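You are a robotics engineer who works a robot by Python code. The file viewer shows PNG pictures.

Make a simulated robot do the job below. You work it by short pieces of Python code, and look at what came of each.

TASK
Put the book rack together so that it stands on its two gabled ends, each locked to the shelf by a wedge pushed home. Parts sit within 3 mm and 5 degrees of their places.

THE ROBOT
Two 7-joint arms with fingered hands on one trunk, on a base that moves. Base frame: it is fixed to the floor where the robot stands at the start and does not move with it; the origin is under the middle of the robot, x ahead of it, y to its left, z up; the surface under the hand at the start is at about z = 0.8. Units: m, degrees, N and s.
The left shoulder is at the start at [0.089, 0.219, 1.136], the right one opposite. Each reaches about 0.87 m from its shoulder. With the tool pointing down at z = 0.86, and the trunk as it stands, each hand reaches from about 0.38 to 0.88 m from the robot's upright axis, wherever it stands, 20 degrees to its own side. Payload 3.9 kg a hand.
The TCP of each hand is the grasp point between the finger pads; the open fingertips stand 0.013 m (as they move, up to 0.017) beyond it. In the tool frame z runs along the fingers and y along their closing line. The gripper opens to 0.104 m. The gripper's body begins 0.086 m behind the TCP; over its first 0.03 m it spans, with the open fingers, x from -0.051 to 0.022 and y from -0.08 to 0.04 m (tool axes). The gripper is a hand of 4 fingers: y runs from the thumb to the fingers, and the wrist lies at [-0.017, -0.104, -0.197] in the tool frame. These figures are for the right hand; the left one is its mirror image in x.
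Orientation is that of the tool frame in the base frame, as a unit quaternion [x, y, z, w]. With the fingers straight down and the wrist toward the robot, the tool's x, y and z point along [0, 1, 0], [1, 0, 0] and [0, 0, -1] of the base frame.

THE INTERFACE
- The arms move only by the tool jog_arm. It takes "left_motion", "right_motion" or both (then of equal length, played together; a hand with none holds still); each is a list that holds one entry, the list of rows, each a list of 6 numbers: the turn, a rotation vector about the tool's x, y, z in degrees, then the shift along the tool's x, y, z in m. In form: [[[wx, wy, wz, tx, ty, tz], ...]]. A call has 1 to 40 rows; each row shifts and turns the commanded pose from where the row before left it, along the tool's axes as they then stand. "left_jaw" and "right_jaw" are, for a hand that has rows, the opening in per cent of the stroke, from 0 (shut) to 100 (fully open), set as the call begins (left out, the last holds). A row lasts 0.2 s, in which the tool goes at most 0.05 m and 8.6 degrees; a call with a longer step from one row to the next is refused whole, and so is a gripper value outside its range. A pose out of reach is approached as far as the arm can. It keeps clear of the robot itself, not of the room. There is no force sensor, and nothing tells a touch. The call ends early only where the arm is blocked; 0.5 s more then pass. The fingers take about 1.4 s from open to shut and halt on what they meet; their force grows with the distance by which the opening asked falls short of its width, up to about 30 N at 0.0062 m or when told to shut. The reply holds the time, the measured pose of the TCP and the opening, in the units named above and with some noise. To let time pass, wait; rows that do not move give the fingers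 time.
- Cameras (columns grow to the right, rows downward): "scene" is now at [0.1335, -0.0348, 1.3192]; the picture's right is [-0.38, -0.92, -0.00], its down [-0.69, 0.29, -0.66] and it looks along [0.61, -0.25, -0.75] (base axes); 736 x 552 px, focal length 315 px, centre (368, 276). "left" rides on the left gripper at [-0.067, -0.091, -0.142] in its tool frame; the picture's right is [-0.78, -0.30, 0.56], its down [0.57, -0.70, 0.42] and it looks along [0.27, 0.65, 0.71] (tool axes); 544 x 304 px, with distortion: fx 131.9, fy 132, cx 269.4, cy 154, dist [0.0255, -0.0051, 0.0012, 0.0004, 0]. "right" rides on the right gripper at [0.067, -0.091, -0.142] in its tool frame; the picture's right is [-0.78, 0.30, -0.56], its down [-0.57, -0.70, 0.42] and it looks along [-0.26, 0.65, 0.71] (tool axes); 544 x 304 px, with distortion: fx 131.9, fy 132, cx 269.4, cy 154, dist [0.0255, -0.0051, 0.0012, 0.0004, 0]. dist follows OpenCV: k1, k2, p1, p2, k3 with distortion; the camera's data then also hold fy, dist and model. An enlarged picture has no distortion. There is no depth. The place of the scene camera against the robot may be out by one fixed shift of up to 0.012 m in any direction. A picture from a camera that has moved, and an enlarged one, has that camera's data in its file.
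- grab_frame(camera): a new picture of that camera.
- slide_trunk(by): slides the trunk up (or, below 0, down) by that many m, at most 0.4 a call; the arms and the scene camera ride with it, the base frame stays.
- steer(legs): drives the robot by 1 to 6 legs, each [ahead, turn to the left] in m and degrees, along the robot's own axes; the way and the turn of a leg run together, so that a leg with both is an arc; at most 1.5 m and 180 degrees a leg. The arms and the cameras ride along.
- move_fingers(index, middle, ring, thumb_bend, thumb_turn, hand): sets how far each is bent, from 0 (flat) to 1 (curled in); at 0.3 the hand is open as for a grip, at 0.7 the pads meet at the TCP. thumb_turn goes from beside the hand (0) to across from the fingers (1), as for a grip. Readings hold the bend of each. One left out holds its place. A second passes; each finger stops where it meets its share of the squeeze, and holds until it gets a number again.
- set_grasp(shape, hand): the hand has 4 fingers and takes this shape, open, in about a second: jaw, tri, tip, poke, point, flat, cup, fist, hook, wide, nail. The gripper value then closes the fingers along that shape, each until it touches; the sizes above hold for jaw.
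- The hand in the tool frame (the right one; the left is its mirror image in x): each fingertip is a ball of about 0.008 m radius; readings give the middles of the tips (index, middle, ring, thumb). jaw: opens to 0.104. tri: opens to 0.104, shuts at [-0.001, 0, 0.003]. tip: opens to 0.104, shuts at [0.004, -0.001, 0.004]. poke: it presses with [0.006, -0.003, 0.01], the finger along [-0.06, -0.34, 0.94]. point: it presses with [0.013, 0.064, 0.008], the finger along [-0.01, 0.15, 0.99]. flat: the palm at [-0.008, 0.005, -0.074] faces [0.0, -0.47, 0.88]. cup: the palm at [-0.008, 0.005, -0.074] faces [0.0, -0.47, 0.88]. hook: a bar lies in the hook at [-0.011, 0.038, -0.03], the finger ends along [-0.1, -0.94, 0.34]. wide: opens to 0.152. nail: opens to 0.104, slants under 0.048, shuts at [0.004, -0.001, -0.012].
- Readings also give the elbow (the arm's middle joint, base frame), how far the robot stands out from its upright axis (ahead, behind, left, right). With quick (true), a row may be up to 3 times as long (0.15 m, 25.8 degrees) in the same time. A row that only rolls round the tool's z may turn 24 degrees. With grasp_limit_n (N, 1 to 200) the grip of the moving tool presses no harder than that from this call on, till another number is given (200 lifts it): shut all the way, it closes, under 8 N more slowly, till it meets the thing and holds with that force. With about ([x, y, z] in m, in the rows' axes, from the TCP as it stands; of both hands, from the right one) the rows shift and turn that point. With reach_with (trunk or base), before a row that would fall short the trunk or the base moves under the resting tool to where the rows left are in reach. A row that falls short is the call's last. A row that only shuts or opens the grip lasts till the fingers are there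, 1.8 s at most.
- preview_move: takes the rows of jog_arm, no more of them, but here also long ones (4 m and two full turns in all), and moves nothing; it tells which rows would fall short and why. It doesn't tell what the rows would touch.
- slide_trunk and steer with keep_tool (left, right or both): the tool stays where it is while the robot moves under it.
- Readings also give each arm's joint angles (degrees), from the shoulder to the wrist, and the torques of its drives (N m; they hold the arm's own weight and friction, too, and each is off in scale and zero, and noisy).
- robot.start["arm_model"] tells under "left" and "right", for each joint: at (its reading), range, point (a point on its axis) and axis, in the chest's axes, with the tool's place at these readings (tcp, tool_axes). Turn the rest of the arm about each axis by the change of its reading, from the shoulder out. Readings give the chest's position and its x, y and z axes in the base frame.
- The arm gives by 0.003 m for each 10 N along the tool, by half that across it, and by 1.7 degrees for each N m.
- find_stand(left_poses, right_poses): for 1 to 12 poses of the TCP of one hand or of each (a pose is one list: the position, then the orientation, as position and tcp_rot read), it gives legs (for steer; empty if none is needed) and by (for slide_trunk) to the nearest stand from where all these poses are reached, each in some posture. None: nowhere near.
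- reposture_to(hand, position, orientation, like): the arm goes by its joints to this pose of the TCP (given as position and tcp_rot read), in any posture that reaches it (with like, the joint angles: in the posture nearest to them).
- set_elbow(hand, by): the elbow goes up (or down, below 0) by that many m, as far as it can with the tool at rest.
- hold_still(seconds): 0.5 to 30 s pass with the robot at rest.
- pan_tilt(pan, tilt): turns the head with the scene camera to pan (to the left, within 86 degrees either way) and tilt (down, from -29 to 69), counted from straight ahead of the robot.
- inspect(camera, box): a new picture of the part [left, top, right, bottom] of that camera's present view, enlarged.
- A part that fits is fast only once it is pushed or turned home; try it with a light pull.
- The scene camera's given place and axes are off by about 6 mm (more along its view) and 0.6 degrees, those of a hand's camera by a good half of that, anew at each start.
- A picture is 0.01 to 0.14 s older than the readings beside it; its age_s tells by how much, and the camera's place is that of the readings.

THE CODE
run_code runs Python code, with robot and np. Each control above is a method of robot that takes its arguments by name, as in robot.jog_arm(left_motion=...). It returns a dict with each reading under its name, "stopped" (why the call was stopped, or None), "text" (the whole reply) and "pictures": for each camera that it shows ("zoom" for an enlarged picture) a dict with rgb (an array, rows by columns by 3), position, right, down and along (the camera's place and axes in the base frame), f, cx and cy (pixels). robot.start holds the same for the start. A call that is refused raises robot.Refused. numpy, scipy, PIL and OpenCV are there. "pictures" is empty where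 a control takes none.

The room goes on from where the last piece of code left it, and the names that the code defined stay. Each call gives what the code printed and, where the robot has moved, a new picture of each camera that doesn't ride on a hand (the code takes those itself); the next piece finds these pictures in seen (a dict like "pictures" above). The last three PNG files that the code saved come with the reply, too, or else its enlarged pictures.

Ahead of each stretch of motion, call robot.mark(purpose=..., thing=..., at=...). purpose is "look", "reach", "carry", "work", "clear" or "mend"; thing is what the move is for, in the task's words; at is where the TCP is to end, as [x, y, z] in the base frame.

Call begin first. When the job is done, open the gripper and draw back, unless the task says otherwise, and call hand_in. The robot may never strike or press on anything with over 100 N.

Request:
begin()

```text
The code runs in /workdir/runs/start0.
clock: 0.0
left_position: [0.6068, 0.0356, 1.1335]
left_tcp_rot: [0.707, 0.707, -0.001, 0.001]
left_gripper_width: 0.1035
left_shape: jaw
left_bend: [0.3, 0.3, 0.3, 0.3, 0.98]
left_fingertips: [[-0.0119, 0.0591, 0.0029], [0.0106, 0.0608, 0.0035], [0.0346, 0.0602, 0.0001], [0.0001, -0.06, 0.0014]]
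left_joint angles: [71.6, 24.8, -29.3, 99.5, 38.1, -115.0, 53.4]
left_joint torques: [16.7, 3.21, 5.96, 1.87, -1.23, 0.41, 0.25]
left_elbow: [0.3682, 0.2635, 1.0805]
right_position: [0.3827, -0.4721, 1.1235]
right_tcp_rot: [0.707, 0.707, 0.001, 0.0]
right_gripper_width: 0.1038
right_shape: jaw
right_bend: [0.3, 0.3, 0.3, 0.3, 0.98]
right_fingertips: [[0.0117, 0.0584, 0.0032], [-0.0114, 0.0592, 0.0034], [-0.0348, 0.059, -0.0003], [-0.0002, -0.0605, 0.0016]]
right_joint angles: [-14.6, 71.6, 60.0, 126.4, 88.0, -101.8, 18.1]
right_joint torques: [6.85, 13.09, 5.54, 0.3, -0.99, 0.68, 0.17]
right_elbow: [0.0428, -0.5057, 1.0588]
trunk travel left (down, up): [-0.575, 0.365]
robot x, y, heading: [0.001, -0.0006, -0.1]
stands out: [0.683, 0.235, 0.331, 0.569]
chest position: [-0.0008, -0.0, 1.1224]
chest axes: [[1.0, 0.0, -0.0002], [0.0, 1.0, 0.0001], [0.0002, -0.0001, 1.0]]
head pan, tilt: [-22.5, 48.5]
at 0 s; pictures: scene
```

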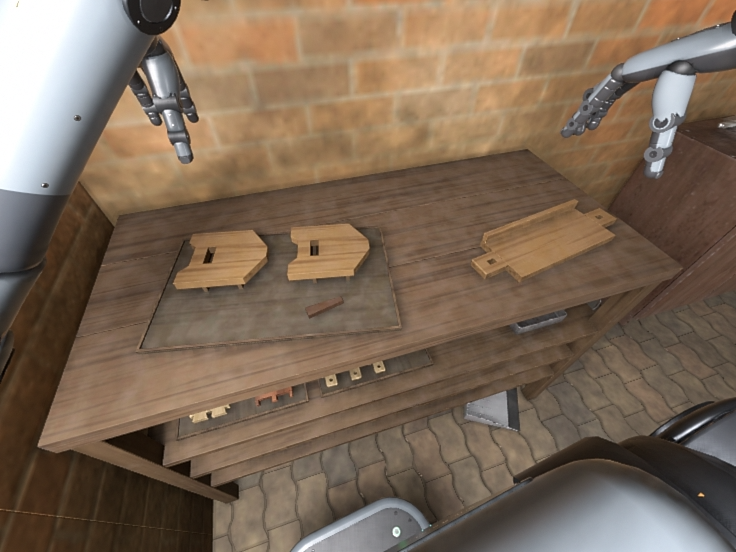

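```python
import numpy as np, json
from PIL import Image
print(robot.start.keys())
print({k:v for k,v in robot.start['pictures']['scene'].items() if k!='rgb'})
print(robot.start['arm_model'])
r=robot.inspect(camera='scene',box=[160,200,290,300])
r=robot.inspect(camera='scene',box=[270,200,410,330])
r=robot.inspect(camera='scene',box=[460,175,630,300])
print(r['text'])
print({k:v for k,v in r['pictures']['zoom'].items() if k!='rgb'}, r['pictures']['zoom']['rgb'].shape)
```

```text
dict_keys(['stopped', 'text', 'clock', 'left_position', 'left_tcp_rot', 'left_gripper_width', 'left_shape', 'left_bend', 'left_fingertips', 'left_joint angles', 'left_joint torques', 'left_elbow', 'right_position', 'right_tcp_rot', 'right_gripper_width', 'right_shape', 'right_bend', 'right_fingertips', 'right_joint angles', 'right_joint torques', 'right_elbow', 'trunk travel left (down, up)', 'robot x, y, heading', 'stands out', 'chest position', 'chest axes', 'head pan, tilt', 'pictures', 'arm_model'])
{'position': array([ 0.1335, -0.0348,  1.3192]), 'right': array([-3.835e-01, -9.235e-01, -1.000e-04]), 'down': array([-0.6914,  0.2871, -0.663 ]), 'along': array([ 0.6123, -0.2542, -0.7486]), 'f': 314.6, 'cx': 368.0, 'cy': 276.0, 'age_s': 0.045}
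{'left': {'at': [71.59, 24.8, -29.29, 99.48, 38.07, -114.96, 53.45], 'range': [[-66.0, 170.0], [-23.0, 147.0], [-147.0, 147.0], [2.0, 144.0], [-164.0, 164.0], [-115.0, 115.0], [-172.0, 172.0]], 'point': [[0.0698, 0.1537, 0.0001], [0.0893, 0.2191, 0.0135], [0.1709, 0.2381, -0.0091], [0.3713, 0.2615, -0.043], [0.42, 0.1851, 0.0247], [0.5006, 0.053, 0.2079], [0.5337, 0.053, 0.164]], 'axis': [[0.0, -0.9554, -0.2954], [0.3157, -0.2803, 0.9065], [-0.9405, -0.219, 0.2598], [-0.0448, -0.6779, -0.7337], [-0.1774, 0.7282, -0.662], [-0.6414, -0.5957, -0.4834], [-0.6019, 0.0, 0.7986]], 'slides': [False, False, False, False, False, False, False], 'tcp': [0.605, 0.0362, 0.0113], 'tool_axes': [[-0.0002, 1.0, -0.0001], [1.0, 0.0002, 0.0001], [0.0001, -0.0001, -1.0]]}, 'right': {'at': [-14.63, 71.64, 60.01, 126.36, 88.0, -101.81, 18.1], 'range': [[-66.0, 170.0], [-23.0, 147.0], [-147.0, 147.0], [2.0, 144.0], [-164.0, 164.0], [-115.0, 115.0], [-172.0, 172.0]], 'point': [[0.0698, -0.1534, 0.0001], [0.0646, -0.2227, 0.0007], [0.0519, -0.3045, -0.025], [0.0419, -0.505, -0.0649], [0.1176, -0.5, 0.0189], [0.2766, -0.488, 0.1981], [0.3097, -0.488, 0.1542]], 'axis': [[0.0, -0.9553, 0.2957], [-0.9676, 0.0747, 0.2412], [-0.1468, -0.9435, -0.2969], [-0.7354, -0.0966, 0.6707], [0.6198, 0.3042, 0.7234], [0.2481, -0.9505, 0.1872], [0.6019, -0.0001, -0.7985]], 'slides': [False, False, False, False, False, False, False], 'tcp': [0.381, -0.4713, 0.0016], 'tool_axes': [[0.0, 1.0, -0.0001], [1.0, 0.0, 0.0002], [0.0002, -0.0001, -1.0]]}}
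4.33 times; it has an f, cx and cy of its own
{'position': array([ 0.1335, -0.0348,  1.3192]), 'right': array([-3.835e-01, -9.235e-01, -1.000e-04]), 'down': array([-0.6914,  0.2871, -0.663 ]), 'along': array([ 0.6123, -0.2542, -0.7486]), 'f': 1361.9, 'cx': -398.3, 'cy': 442.7, 'age_s': 0.045} (552, 736, 3)
at 0 s; pictures: 002_zoom.png, 003_zoom.png, 004_zoom.png
```

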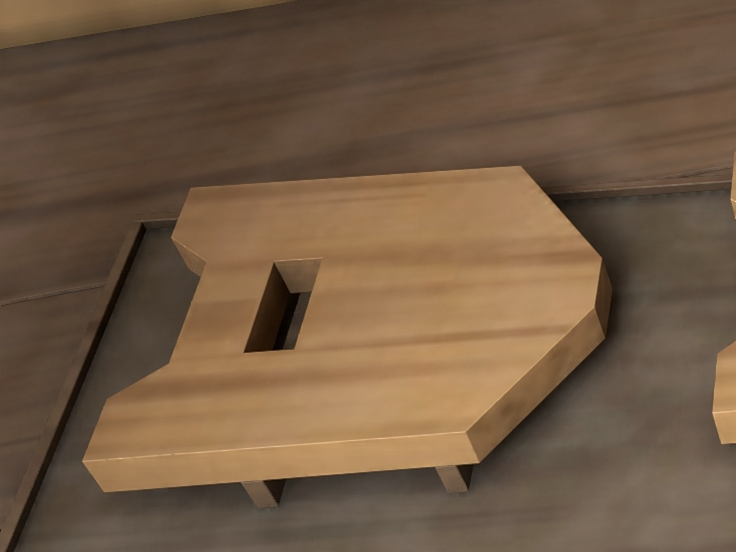

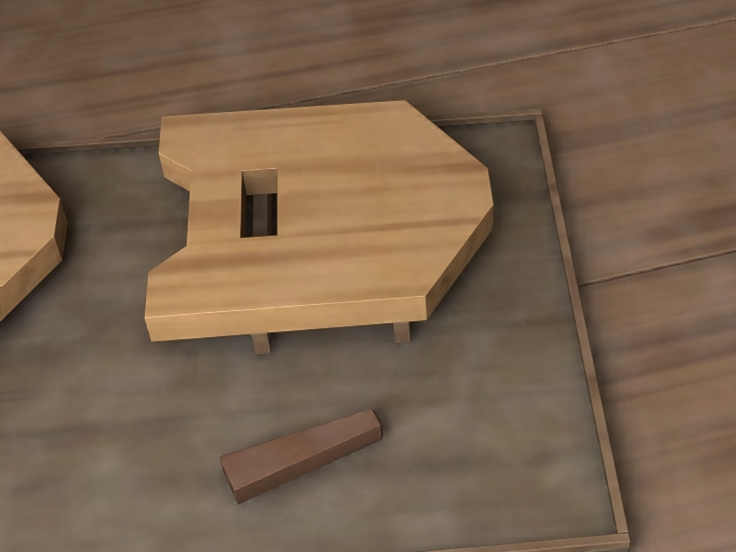

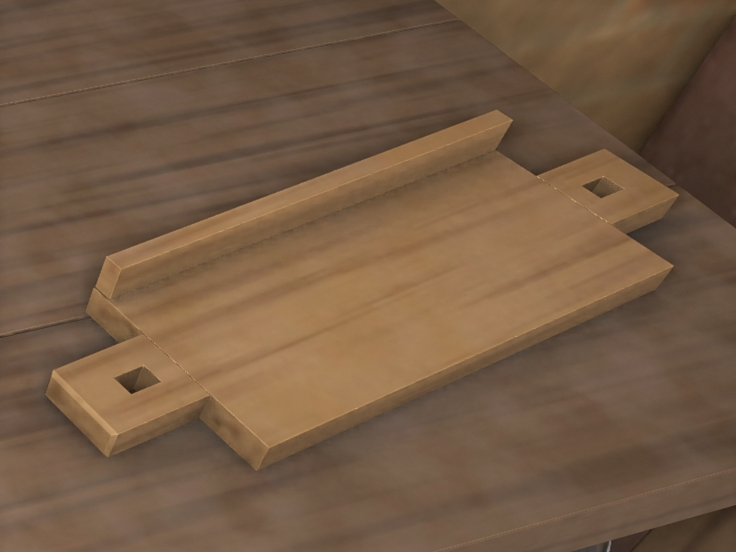

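```python
r=robot.inspect(camera='scene',box=[170,350,330,450])
r=robot.inspect(camera='scene',box=[300,330,450,420])
r=robot.inspect(camera='scene',box=[490,280,620,360])
```

```text
at 0 s; pictures: 005_zoom.png, 006_zoom.png, 007_zoom.png
```

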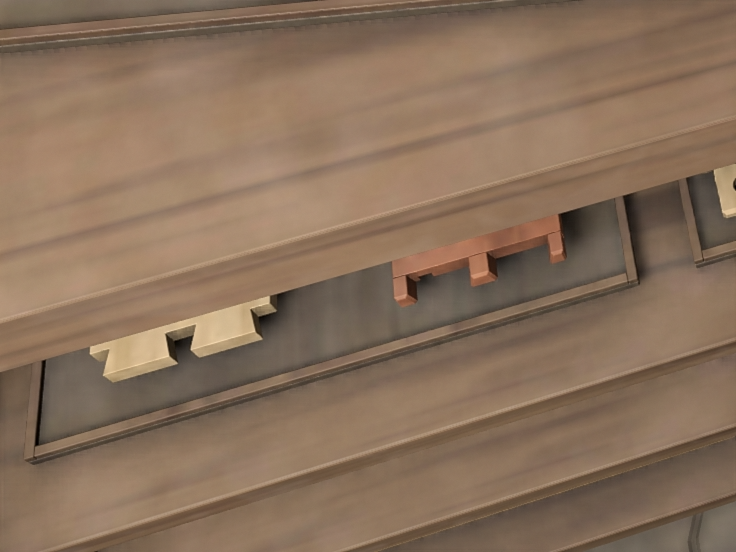

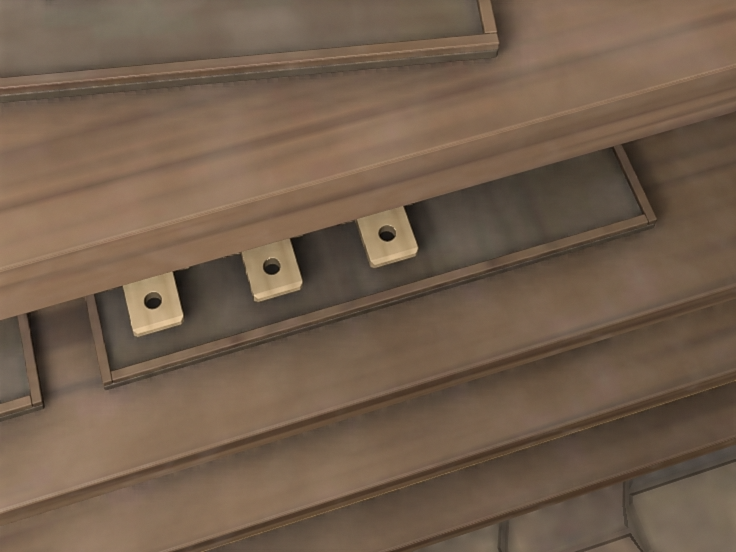

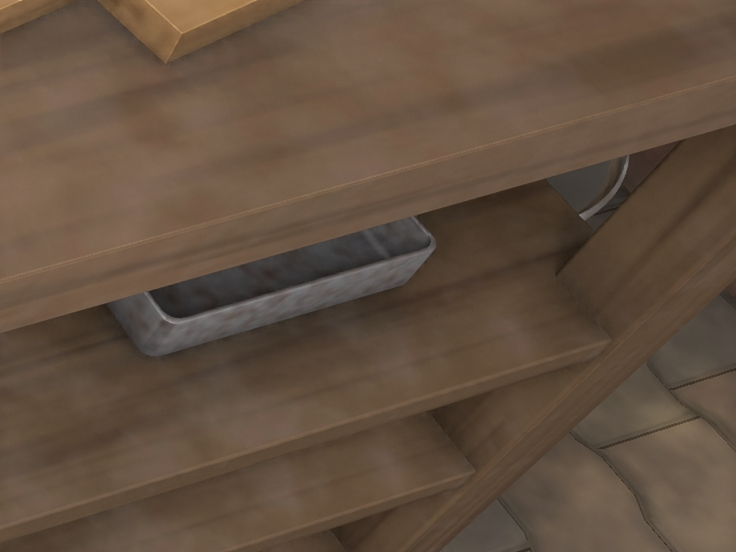

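```python
def sv(p,name): Image.fromarray(p['rgb']).save(name)
L0=robot.grab_frame(camera='left'); R0=robot.grab_frame(camera='right')
print(L0['pictures'].keys())
for n,x in (('left',L0),('right',R0)):
    p=x['pictures'][n]; print({k:v for k,v in p.items() if k!='rgb'})
    Image.fromarray(p['rgb']).resize((1088,608),Image.LANCZOS).save(n+'0.png')
```

```text
dict_keys(['left'])
{'position': array([ 0.5147, -0.0316,  1.2752]), 'right': array([-0.2975, -0.7742, -0.5587]), 'down': array([-0.7001,  0.5748, -0.4237]), 'along': array([ 0.6491,  0.2651, -0.713 ]), 'f': 131.9, 'cx': 269.4, 'cy': 154.0, 'fy': 132.0, 'dist': array([ 0.0255, -0.0051,  0.0012,  0.0004,  0.    ]), 'model': 'radial', 'age_s': 0.037}
{'position': array([ 0.2907, -0.4052,  1.2658]), 'right': array([ 0.2964, -0.7768,  0.5556]), 'down': array([-0.7022, -0.5716, -0.4247]), 'along': array([ 0.6475, -0.2643, -0.7148]), 'f': 131.9, 'cx': 269.4, 'cy': 154.0, 'fy': 132.0, 'dist': array([ 0.0255, -0.0051,  0.0012,  0.0004,  0.    ]), 'model': 'radial', 'age_s': 0.025}
at 0 s; pictures: left0.png, right0.png
```

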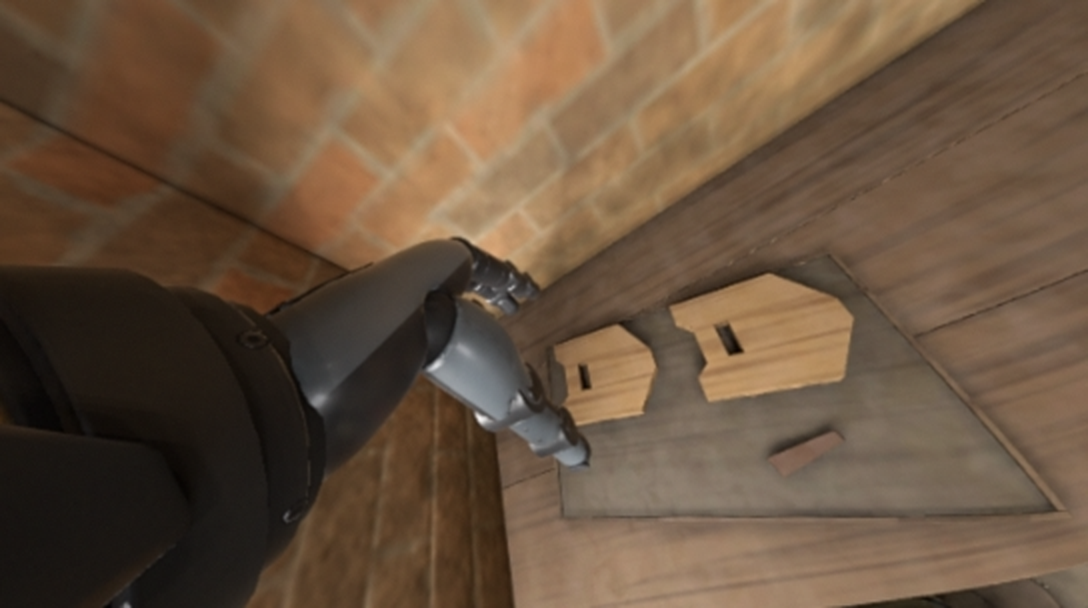

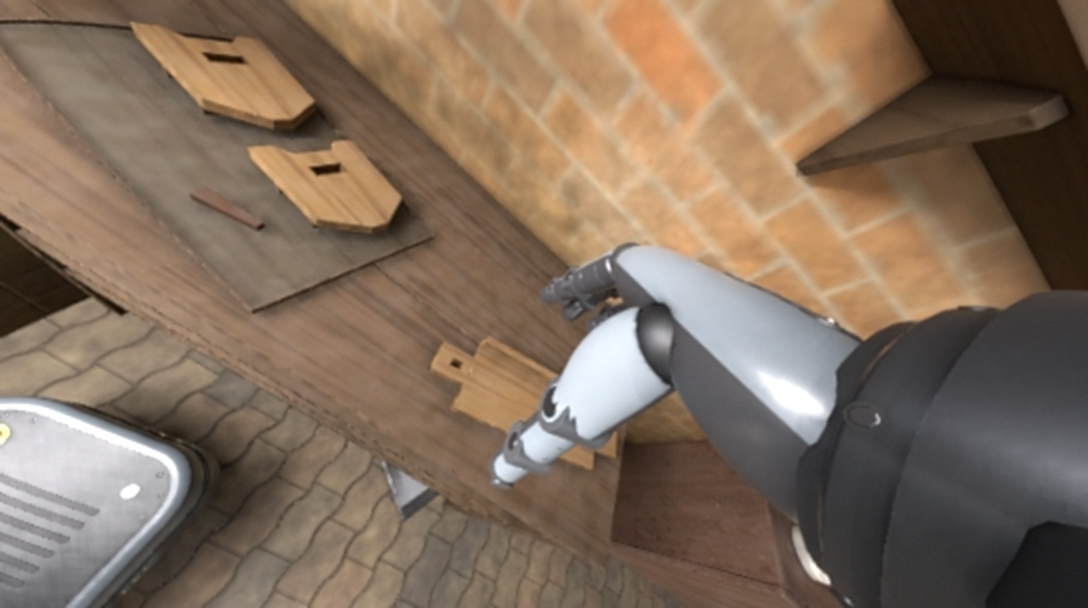

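```python
r=robot.inspect(camera='scene',box=[30,190,260,460])
r=robot.inspect(camera='scene',box=[380,130,700,330])
r=robot.inspect(camera='scene',box=[400,330,736,520])
```

```text
at 0 s; pictures: 010_zoom.png, 011_zoom.png, 012_zoom.png
```

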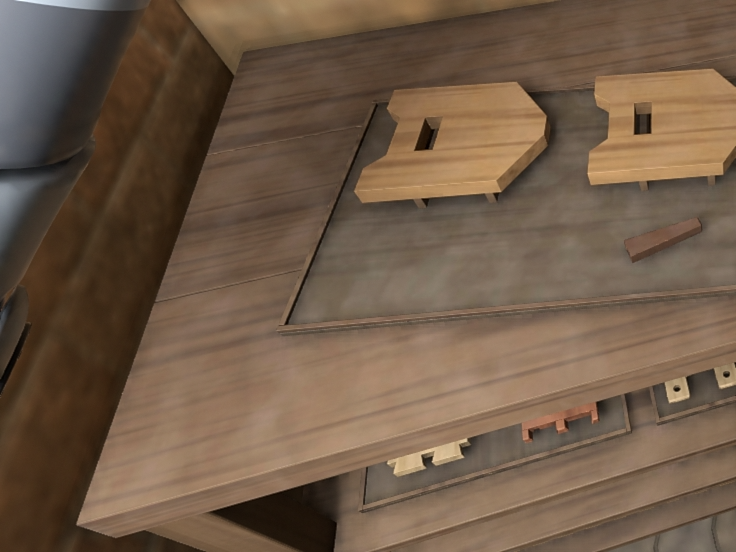

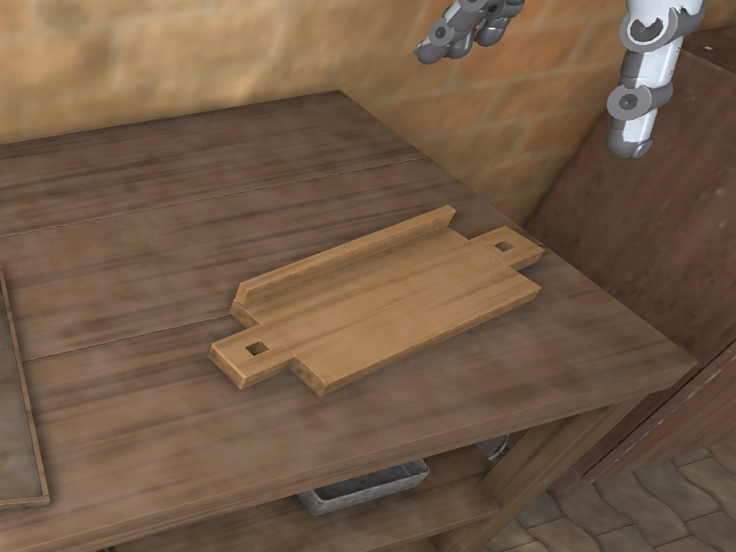

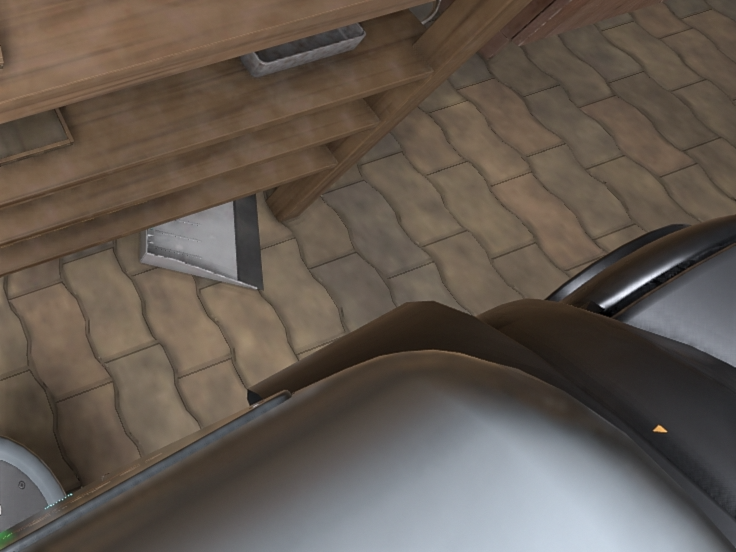

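```python
r=robot.inspect(camera='left',box=[260,110,460,270])
r=robot.inspect(camera='right',box=[40,0,240,150])
r=robot.inspect(camera='right',box=[180,130,360,280])
```

```text
at 0 s; pictures: 013_zoom.png, 014_zoom.png, 015_zoom.png
```

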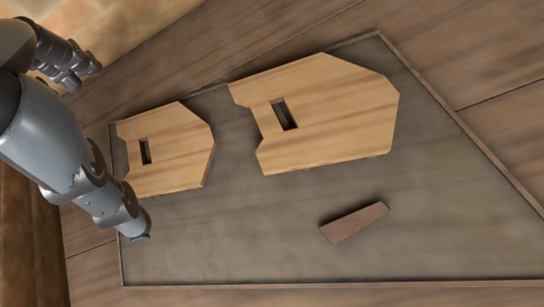

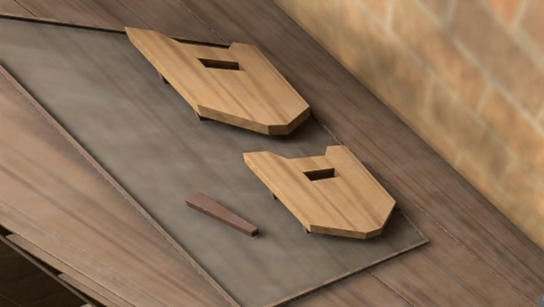

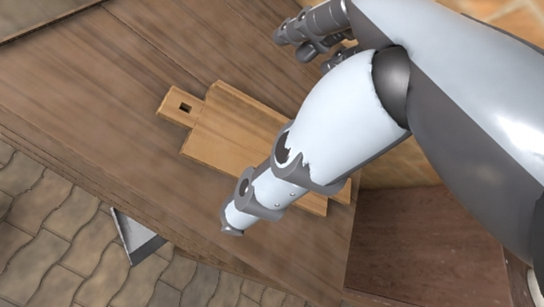

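```python
import cv2, pickle
from scipy.spatial.transform import Rotation as Rot
def zoom(cam,box):
    r=robot.inspect(camera=cam,box=box); return r['pictures']['zoom']
def ray(p,u,v):
    if 'dist' in p and p.get('dist') is not None:
        K=np.array([[p['f'],0,p['cx']],[0,p['fy'],p['cy']],[0,0,1]])
        x,y=cv2.undistortPoints(np.array([[[u,v]]],float),K,np.array(p['dist']))[0,0]
    else:
        x=(u-p['cx'])/p['f']; y=(v-p['cy'])/p.get('fy',p['f'])
    d=x*p['right']+y*p['down']+p['along']; return d/np.linalg.norm(d)
def onz(p,u,v,z):
    d=ray(p,u,v); t=(z-p['position'][2])/d[2]; return p['position']+t*d
def proj(p,X):
    X=np.atleast_2d(X)-p['position']
    c=np.stack([X@p['right'],X@p['down'],X@p['along']],1)
    if 'dist' in p and p.get('dist') is not None:
        K=np.array([[p['f'],0,p['cx']],[0,p['fy'],p['cy']],[0,0,1]])
        return cv2.projectPoints(c,np.zeros(3),np.zeros(3),K,np.array(p['dist']))[0][:,0]
    return np.stack([p['f']*c[:,0]/c[:,2]+p['cx'],p.get('fy',p['f'])*c[:,1]/c[:,2]+p['cy']],1)
def tri(*obs):
    A=np.zeros((3,3));b=np.zeros(3)
    for p,u,v in obs:
        d=ray(p,u,v);M=np.eye(3)-np.outer(d,d);A+=M;b+=M@p['position']
    X=np.linalg.solve(A,b)
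    e=[np.linalg.norm(np.cross(ray(p,u,v),X-p['position'])) for p,u,v in obs]
    return X,np.round(e,4)
np.set_printoptions(precision=4,suppress=True,linewidth=160)
zA=zoom('scene',[160,208,282,300]); zB=zoom('scene',[270,205,392,297]); zW=zoom('scene',[265,262,387,354])
for z in (zA,zB,zW): print({k:v for k,v in z.items() if k in('f','cx','cy')})
```

```text
{'f': 1887.4, 'cx': 1250.0, 'cy': 408.0}
{'f': 1887.4, 'cx': 590.0, 'cy': 426.0}
{'f': 1887.4, 'cx': 620.0, 'cy': 84.0}
at 0 s; pictures: 016_zoom.png, 017_zoom.png, 018_zoom.png
```

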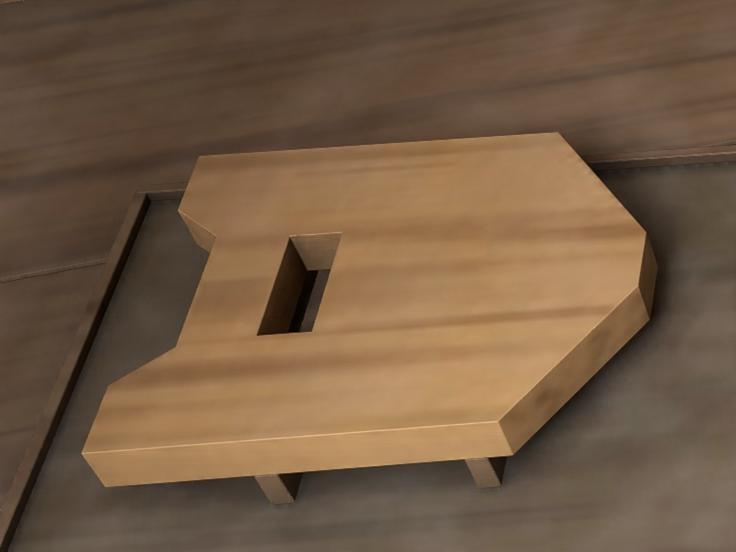

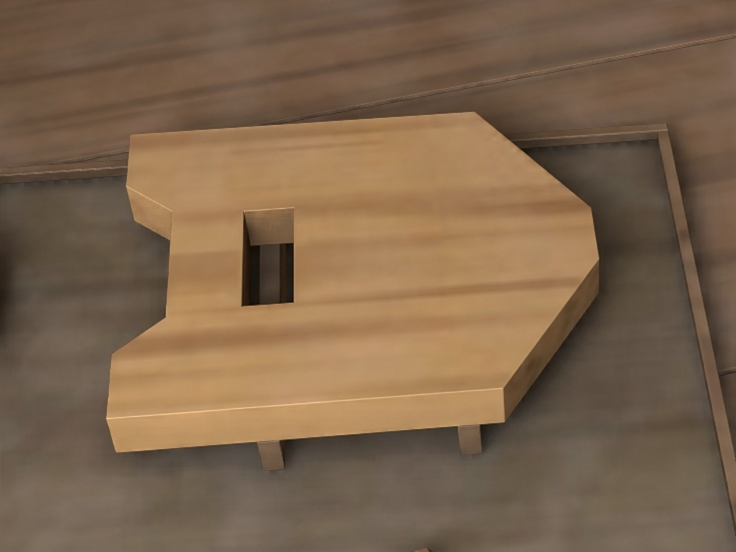

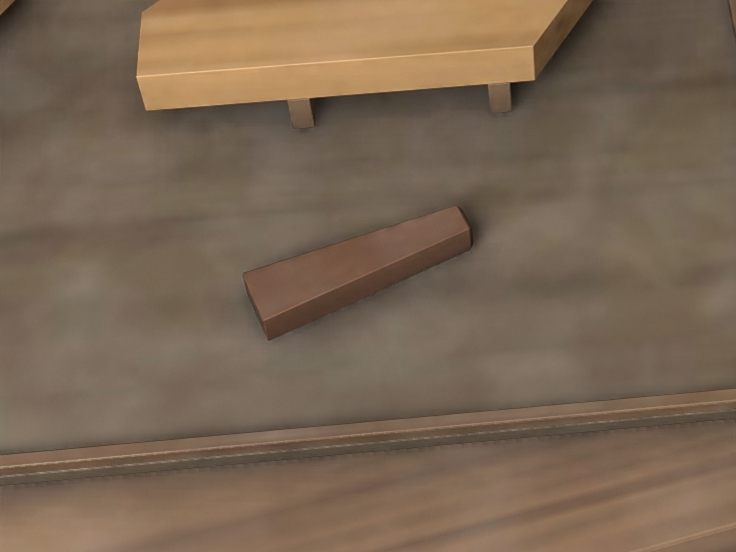

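```python
def crop(p,box,s,name,gamma=1.0):
    im=p['rgb'][box[1]:box[3],box[0]:box[2]].astype(float)/255
    im=(im**gamma*255).astype(np.uint8)
    im=cv2.resize(im,None,fx=s,fy=s,interpolation=cv2.INTER_CUBIC)
    Image.fromarray(im).save(name)
crop(zB,[200,180,340,330],5,'c1.png',0.5)
zS1=zoom('scene',[460,205,582,297]); zS2=zoom('scene',[510,180,632,272])
sv(zS1,'s1.png'); sv(zS2,'s2.png')
```

```text
at 0 s; pictures: c1.png, s1.png, s2.png
```

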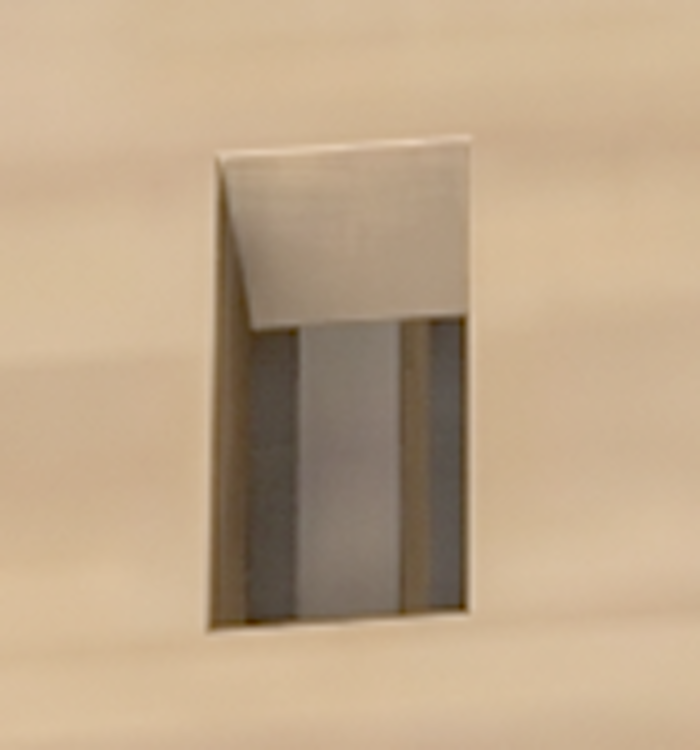

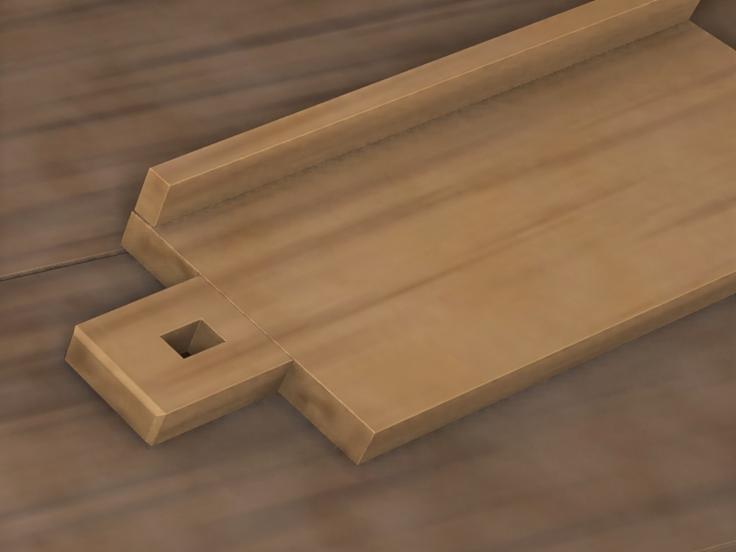

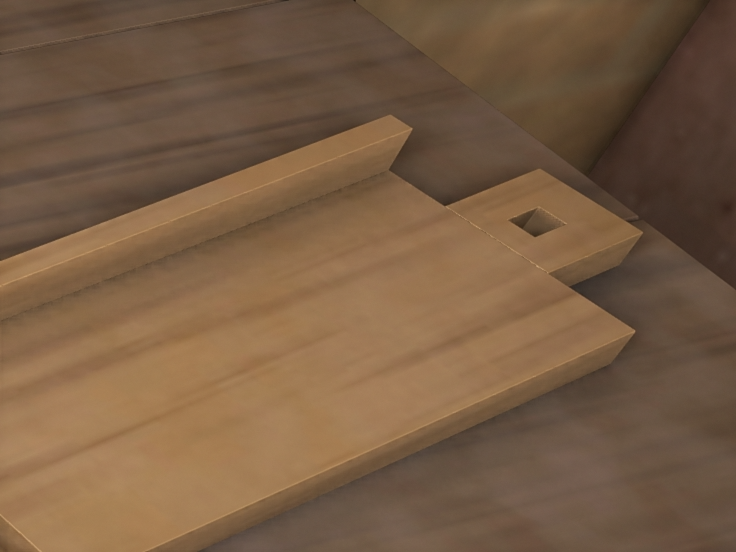

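```python
zL1=zoom('left',[330,125,440,187+0]); zR1=zoom('right',[110,60,220,122]); zR2=zoom('right',[200,155,300,211])
for z,n in((zL1,'a'),(zR1,'b'),(zR2,'c')):
    print(z['rgb'].shape,{k:v for k,v in z.items() if k!='rgb'})
    crop(z,[0,0,z['rgb'].shape[1],z['rgb'].shape[0]],2,n+'.png')
```

```text
(307, 544, 3) {'position': array([ 0.5147, -0.0316,  1.2752]), 'right': array([-0.2975, -0.7742, -0.5587]), 'down': array([-0.7001,  0.5748, -0.4237]), 'along': array([ 0.6491,  0.2651, -0.713 ]), 'f': 659.0, 'cx': -292.4, 'cy': 143.8, 'age_s': 0.037}
(307, 544, 3) {'position': array([ 0.2907, -0.4052,  1.2658]), 'right': array([ 0.2964, -0.7768,  0.5556]), 'down': array([-0.7022, -0.5716, -0.4247]), 'along': array([ 0.6475, -0.2643, -0.7148]), 'f': 659.0, 'cx': 782.8, 'cy': 464.1, 'age_s': 0.025}
(307, 544, 3) {'position': array([ 0.2907, -0.4052,  1.2658]), 'right': array([ 0.2964, -0.7768,  0.5556]), 'down': array([-0.7022, -0.5716, -0.4247]), 'along': array([ 0.6475, -0.2643, -0.7148]), 'f': 720.6, 'cx': 376.9, 'cy': -3.7, 'age_s': 0.025}
at 0 s; pictures: a.png, b.png, c.png
```

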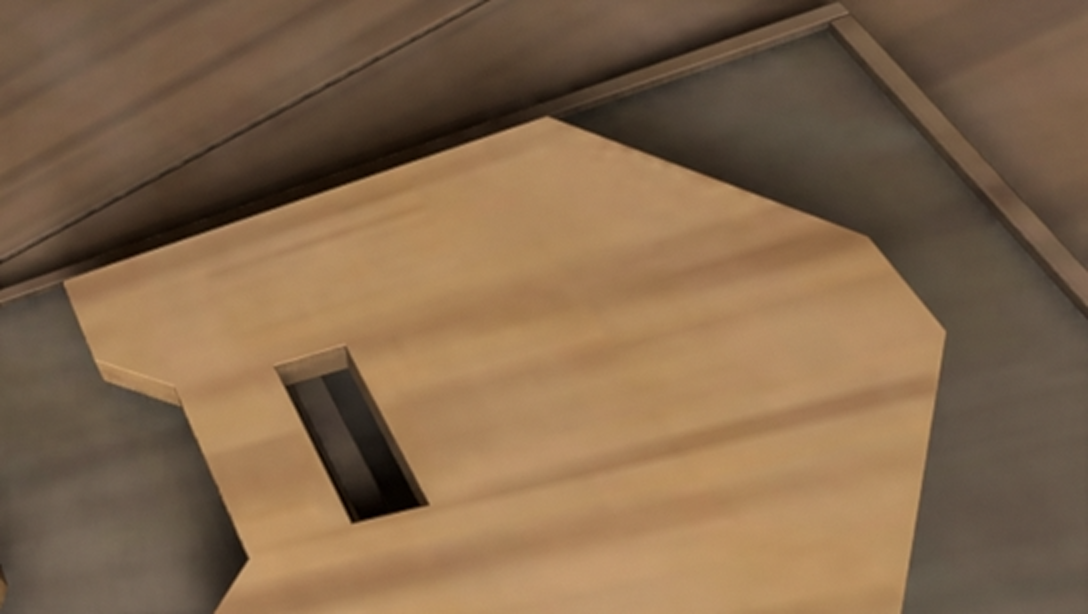

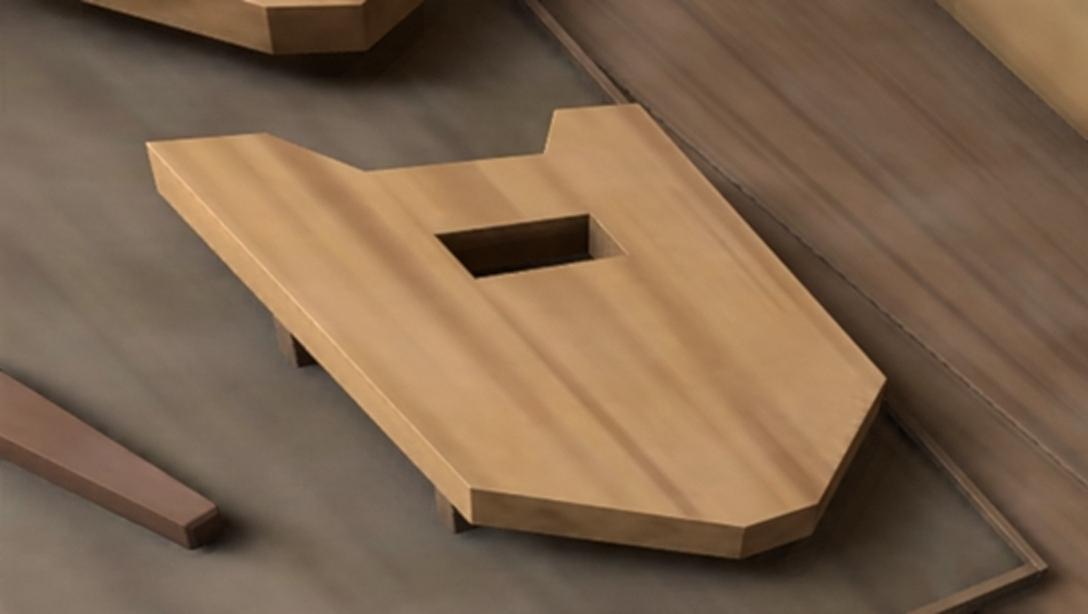

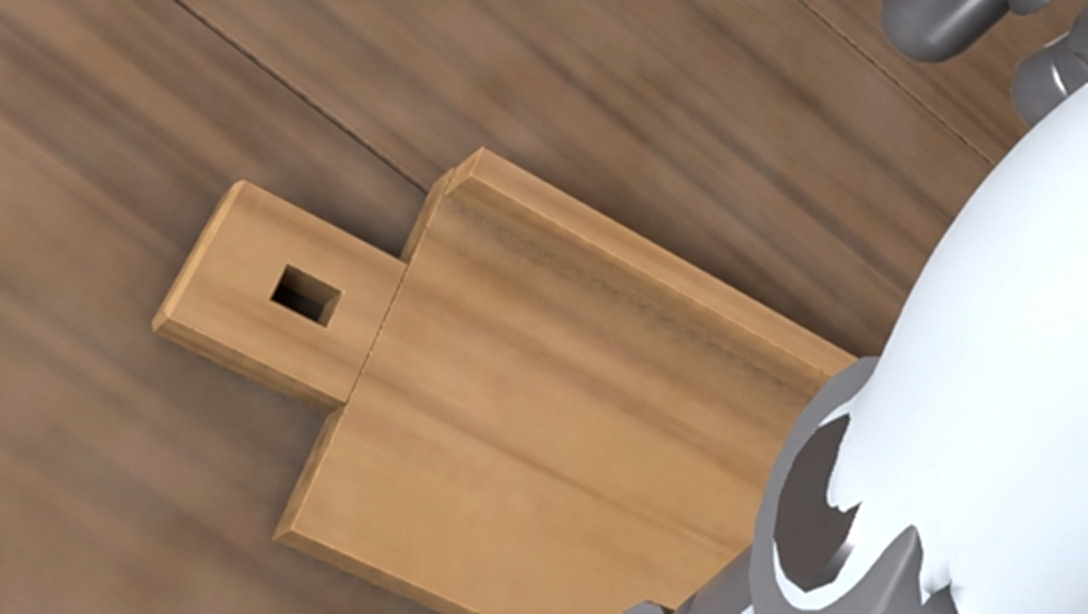

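```python
h=lambda u,v:((u+.5)/2-.5,(v+.5)/2-.5)
B={'ffo':[(131,135),(64,282),(638,104)],'ffi':[(127,186),(97,362),(555,110)],'af':[(172,212),(176,388),(545,153)],'an':[(166,318),(248,558),(367,171)],
'nfi':[(112,354),None,(267,134)],'nfo':[(107,418),None,(147,143)],'ns':[(503,388),None,(471,488)],'rn':[(599,260),(946,331),(743,527)],'rf':[(592,208),(869,238),(818,504)],'fs':[(475,112),(548,116),(886,380)],
'm1':[(244,211),(275,366),(589,213)],'m2':[(294,208),(346,345),(627,253)],'m3':[(294,302),(429,505),(476,279)],'m4':[(242,306),(353,523),(435,235)],
'mat':[(666,125),(840,3),(1047,568)]}
for k,(s,l,r) in B.items():
    o=[(zB,*s)]+([(zL1,*h(*l))] if l else [])+[(zR1,*h(*r))]
    print(k,*tri(*o), tri(*o[1:])[0] if l else '')
S={'tenon_far':[(77,324),(243,181)],'tenon_near':[(158,416),(157,318)],'sh_near':[(374,432),(292,530)],'rail':[(151,168),(483,148)],'rail2':[(171,184),(470,177)],'h1':[(161,336),(288,264)],'h2':[(203,319),(342,291)],'h3':[(225,341),(327,327)],'h4':[(183,359),(270,299)],'tr1':[(202,276),(407,264)],'tr2':[(293,360),(347,404)]}
for k,(s,r) in S.items(): print(k,*tri((zS1,*s),(zR2,*h(*r))))
```

```text
ffo [ 0.7331 -0.0854  0.8438] [0.0041 0.0034 0.0022] [ 0.7352 -0.0827  0.8424]
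ffi [ 0.7036 -0.0769  0.8442] [0.0041 0.0033 0.0022] [ 0.7056 -0.0742  0.8426]
af [ 0.6837 -0.0893  0.8435] [0.004  0.0032 0.0021] [ 0.6854 -0.0868  0.8424]
an [ 0.6309 -0.0733  0.8425] [0.0043 0.0035 0.0027] [ 0.6326 -0.0705  0.8414]
nfi [ 0.6127 -0.0551  0.8488] [0.0005 0.0005] 
nfo [ 0.5838 -0.0467  0.8492] [0.0005 0.0005] 
ns [ 0.5472 -0.1742  0.8477] [0.0006 0.0006] 
rn [ 0.6004 -0.2275  0.8407] [0.0043 0.0034 0.0028] [ 0.602  -0.2252  0.8395]
rf [ 0.6272 -0.2357  0.8408] [0.0045 0.0033 0.0024] [ 0.6289 -0.2334  0.8394]
fs [ 0.6968 -0.2146  0.8416] [0.0044 0.0033 0.0024] [ 0.6987 -0.2123  0.8402]
m1 [ 0.6737 -0.114   0.8434] [0.0043 0.0035 0.0026] [ 0.6755 -0.1114  0.842 ]
m2 [ 0.6687 -0.1319  0.8432] [0.0044 0.0034 0.0025] [ 0.6704 -0.1293  0.8422]
m3 [ 0.6208 -0.1176  0.8422] [0.0042 0.0034 0.0026] [ 0.6224 -0.115   0.8407]
m4 [ 0.6257 -0.1     0.8426] [0.004  0.0034 0.0027] [ 0.6273 -0.0975  0.8414]
mat [ 0.6938 -0.2971  0.8111] [0.0044 0.0031 0.0023] [ 0.6956 -0.2951  0.8097]
tenon_far [ 0.4956 -0.4341  0.8255] [0.0003 0.0003]
tenon_near [ 0.4469 -0.4353  0.8237] [0.0005 0.0005]
sh_near [ 0.4131 -0.5014  0.8225] [0.0002 0.0002]
rail [ 0.5402 -0.4924  0.8462] [0.0008 0.0008]
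rail2 [ 0.5285 -0.493   0.8469] [0.0003 0.0003]
h1 [ 0.4802 -0.46    0.8241] [0.0007 0.0007]
h2 [ 0.4812 -0.4789  0.8249] [0.001 0.001]
h3 [ 0.4696 -0.4807  0.8233] [0.0007 0.0007]
h4 [ 0.4681 -0.461   0.8231] [0.0007 0.0007]
tr1 [ 0.5005 -0.4932  0.8246] [0.0012 0.0012]
tr2 [ 0.4525 -0.4981  0.8225] [0.0005 0.0005]
at 0 s; pictures: none, as the robot has not moved
```

```python
z=zoom('scene',[616,90,736,180]); sv(z,'a.png')
z=zoom('right',[380,10,544,110]); crop(z,[0,0,z['rgb'].shape[1],z['rgb'].shape[0]],2,'b.png',0.7)
z=zoom('left',[260,140,350,230]); crop(z,[0,0,z['rgb'].shape[1],z['rgb'].shape[0]],2,'c.png',0.7)
```

```text
at 0 s; pictures: a.png, b.png, c.png
```

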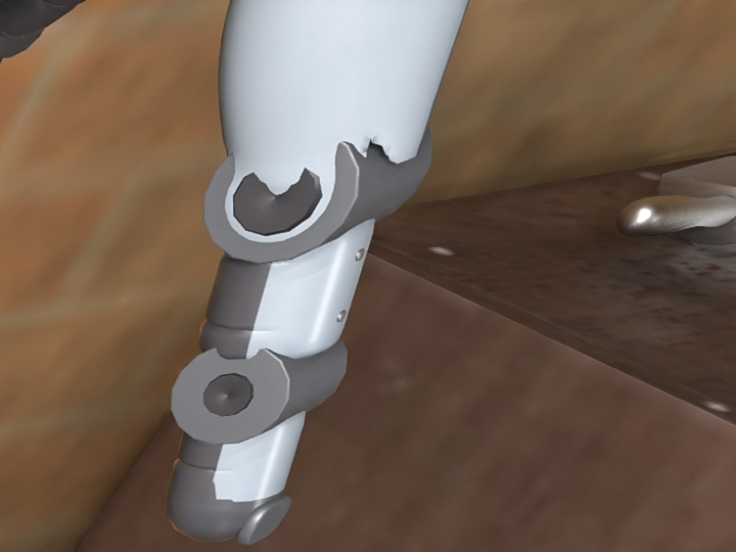

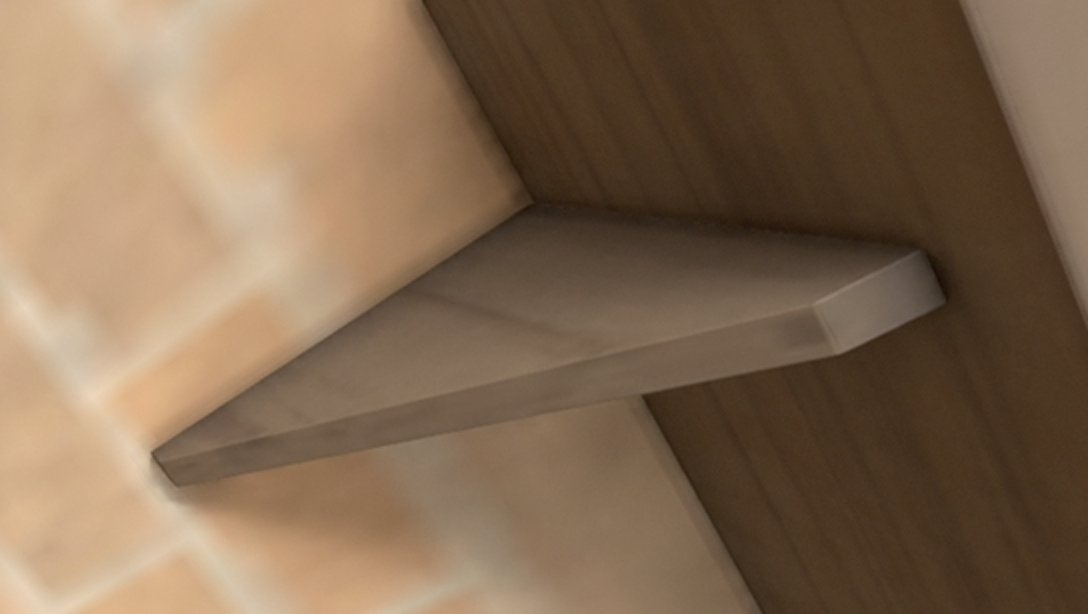

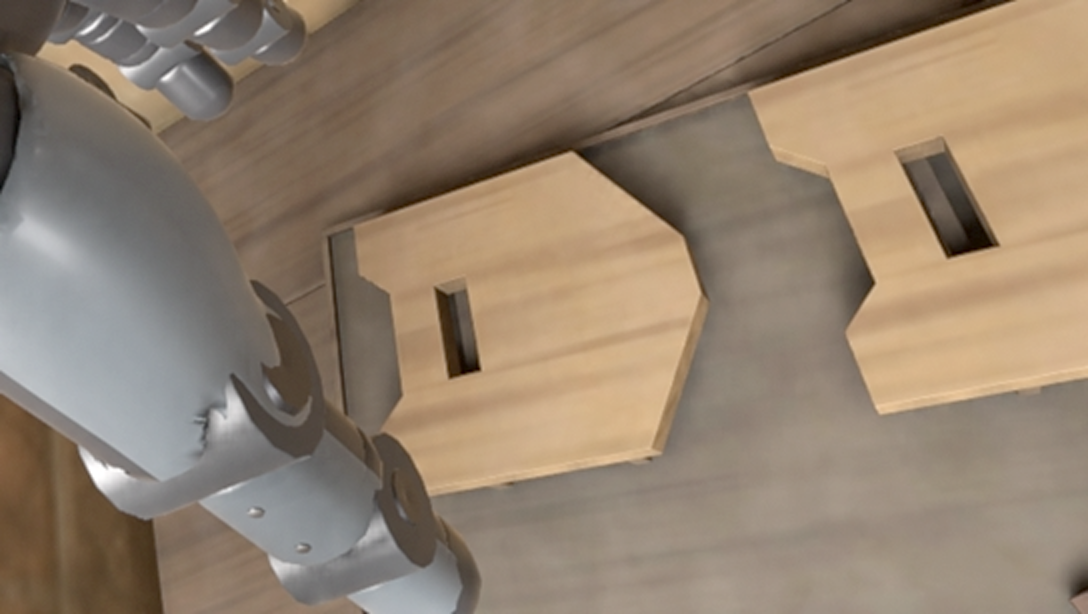

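```python
P0=robot.start['pictures']['scene']
zS3=zoom('scene',[490,195,612,287])
robot.mark(purpose='look',thing='second wedge',at=[0.383,-0.472,1.124])
r=robot.pan_tilt(pan=-80,tilt=35)
print(r['text'])
```

```text
clock: 1.7
left_position: [0.6067, 0.0356, 1.1335]
left_tcp_rot: [0.707, 0.707, -0.001, 0.001]
left_gripper_width: 0.1035
left_shape: jaw
left_bend: [0.3, 0.3, 0.3, 0.3, 0.98]
left_fingertips: [[-0.0119, 0.0591, 0.0029], [0.0106, 0.0608, 0.0035], [0.0346, 0.0602, 0.0001], [0.0001, -0.06, 0.0014]]
left_joint angles: [71.6, 24.8, -29.3, 99.5, 38.1, -115.0, 53.4]
left_joint torques: [16.41, 3.31, 5.81, 1.64, -1.26, 0.41, 0.22]
left_elbow: [0.3682, 0.2635, 1.0805]
right_position: [0.3827, -0.4721, 1.1235]
right_tcp_rot: [0.707, 0.707, 0.001, 0.0]
right_gripper_width: 0.1038
right_shape: jaw
right_bend: [0.3, 0.3, 0.3, 0.3, 0.98]
right_fingertips: [[0.0117, 0.0584, 0.0032], [-0.0114, 0.0592, 0.0034], [-0.0348, 0.059, -0.0003], [-0.0002, -0.0605, 0.0016]]
right_joint angles: [-14.6, 71.6, 60.0, 126.4, 88.0, -101.8, 18.1]
right_joint torques: [6.98, 13.22, 5.57, 0.35, -0.98, 0.68, 0.17]
right_elbow: [0.0428, -0.5057, 1.0588]
trunk travel left (down, up): [-0.575, 0.365]
robot x, y, heading: [0.001, -0.0006, -0.1]
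stands out: [0.683, 0.235, 0.331, 0.569]
chest position: [-0.0009, -0.0, 1.1224]
chest axes: [[1.0, 0.0, -0.0001], [0.0, 1.0, 0.0002], [0.0001, -0.0002, 1.0]]
head pan, tilt: [-80.0, 35.1]
at 2 s; pictures: scene, 027_zoom.png
```

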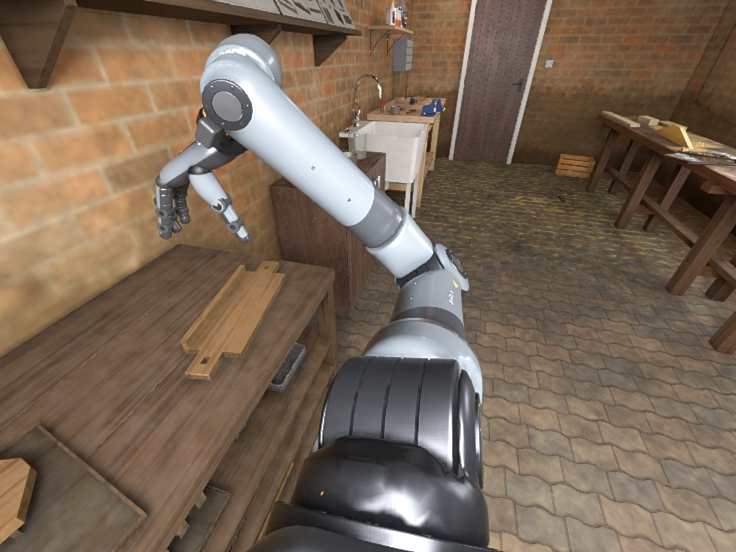

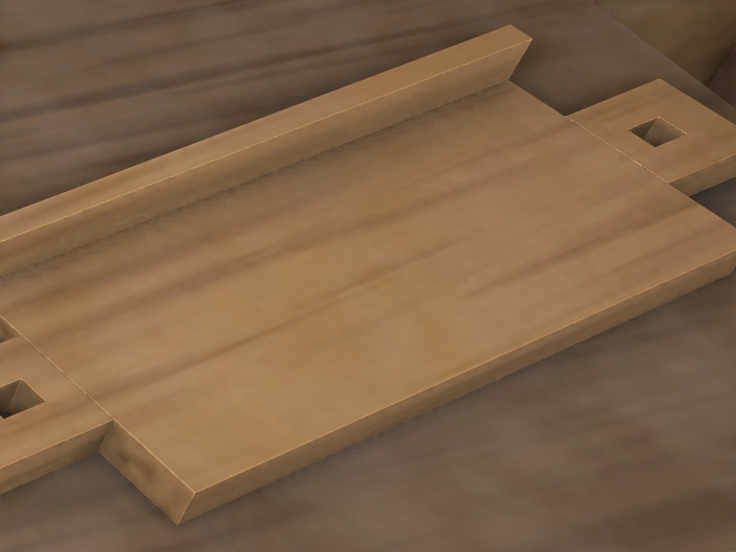

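```python
P1=seen['scene']
z=zoom('scene',[590,90,736,200]); sv(z,'a.png')
z=zoom('scene',[330,70,470,200]); sv(z,'b.png')
zS4=zoom('scene',[150,250,330,385]); sv(zS4,'c.png')
zS5=zoom('scene',[160,300,282,392]); zS6=zoom('scene',[190,245,312,337])
print({k:v for k,v in P1.items() if k!='rgb'})
```

```text
{'position': array([ 0.068 , -0.1013,  1.3418]), 'right': array([-0.9848, -0.1738,  0.0001]), 'down': array([-0.1   ,  0.5664, -0.8181]), 'along': array([ 0.1421, -0.8056, -0.5751]), 'f': 314.6, 'cx': 368.0, 'cy': 276.0, 'age_s': 0.045}
at 2 s; pictures: a.png, b.png, c.png
```

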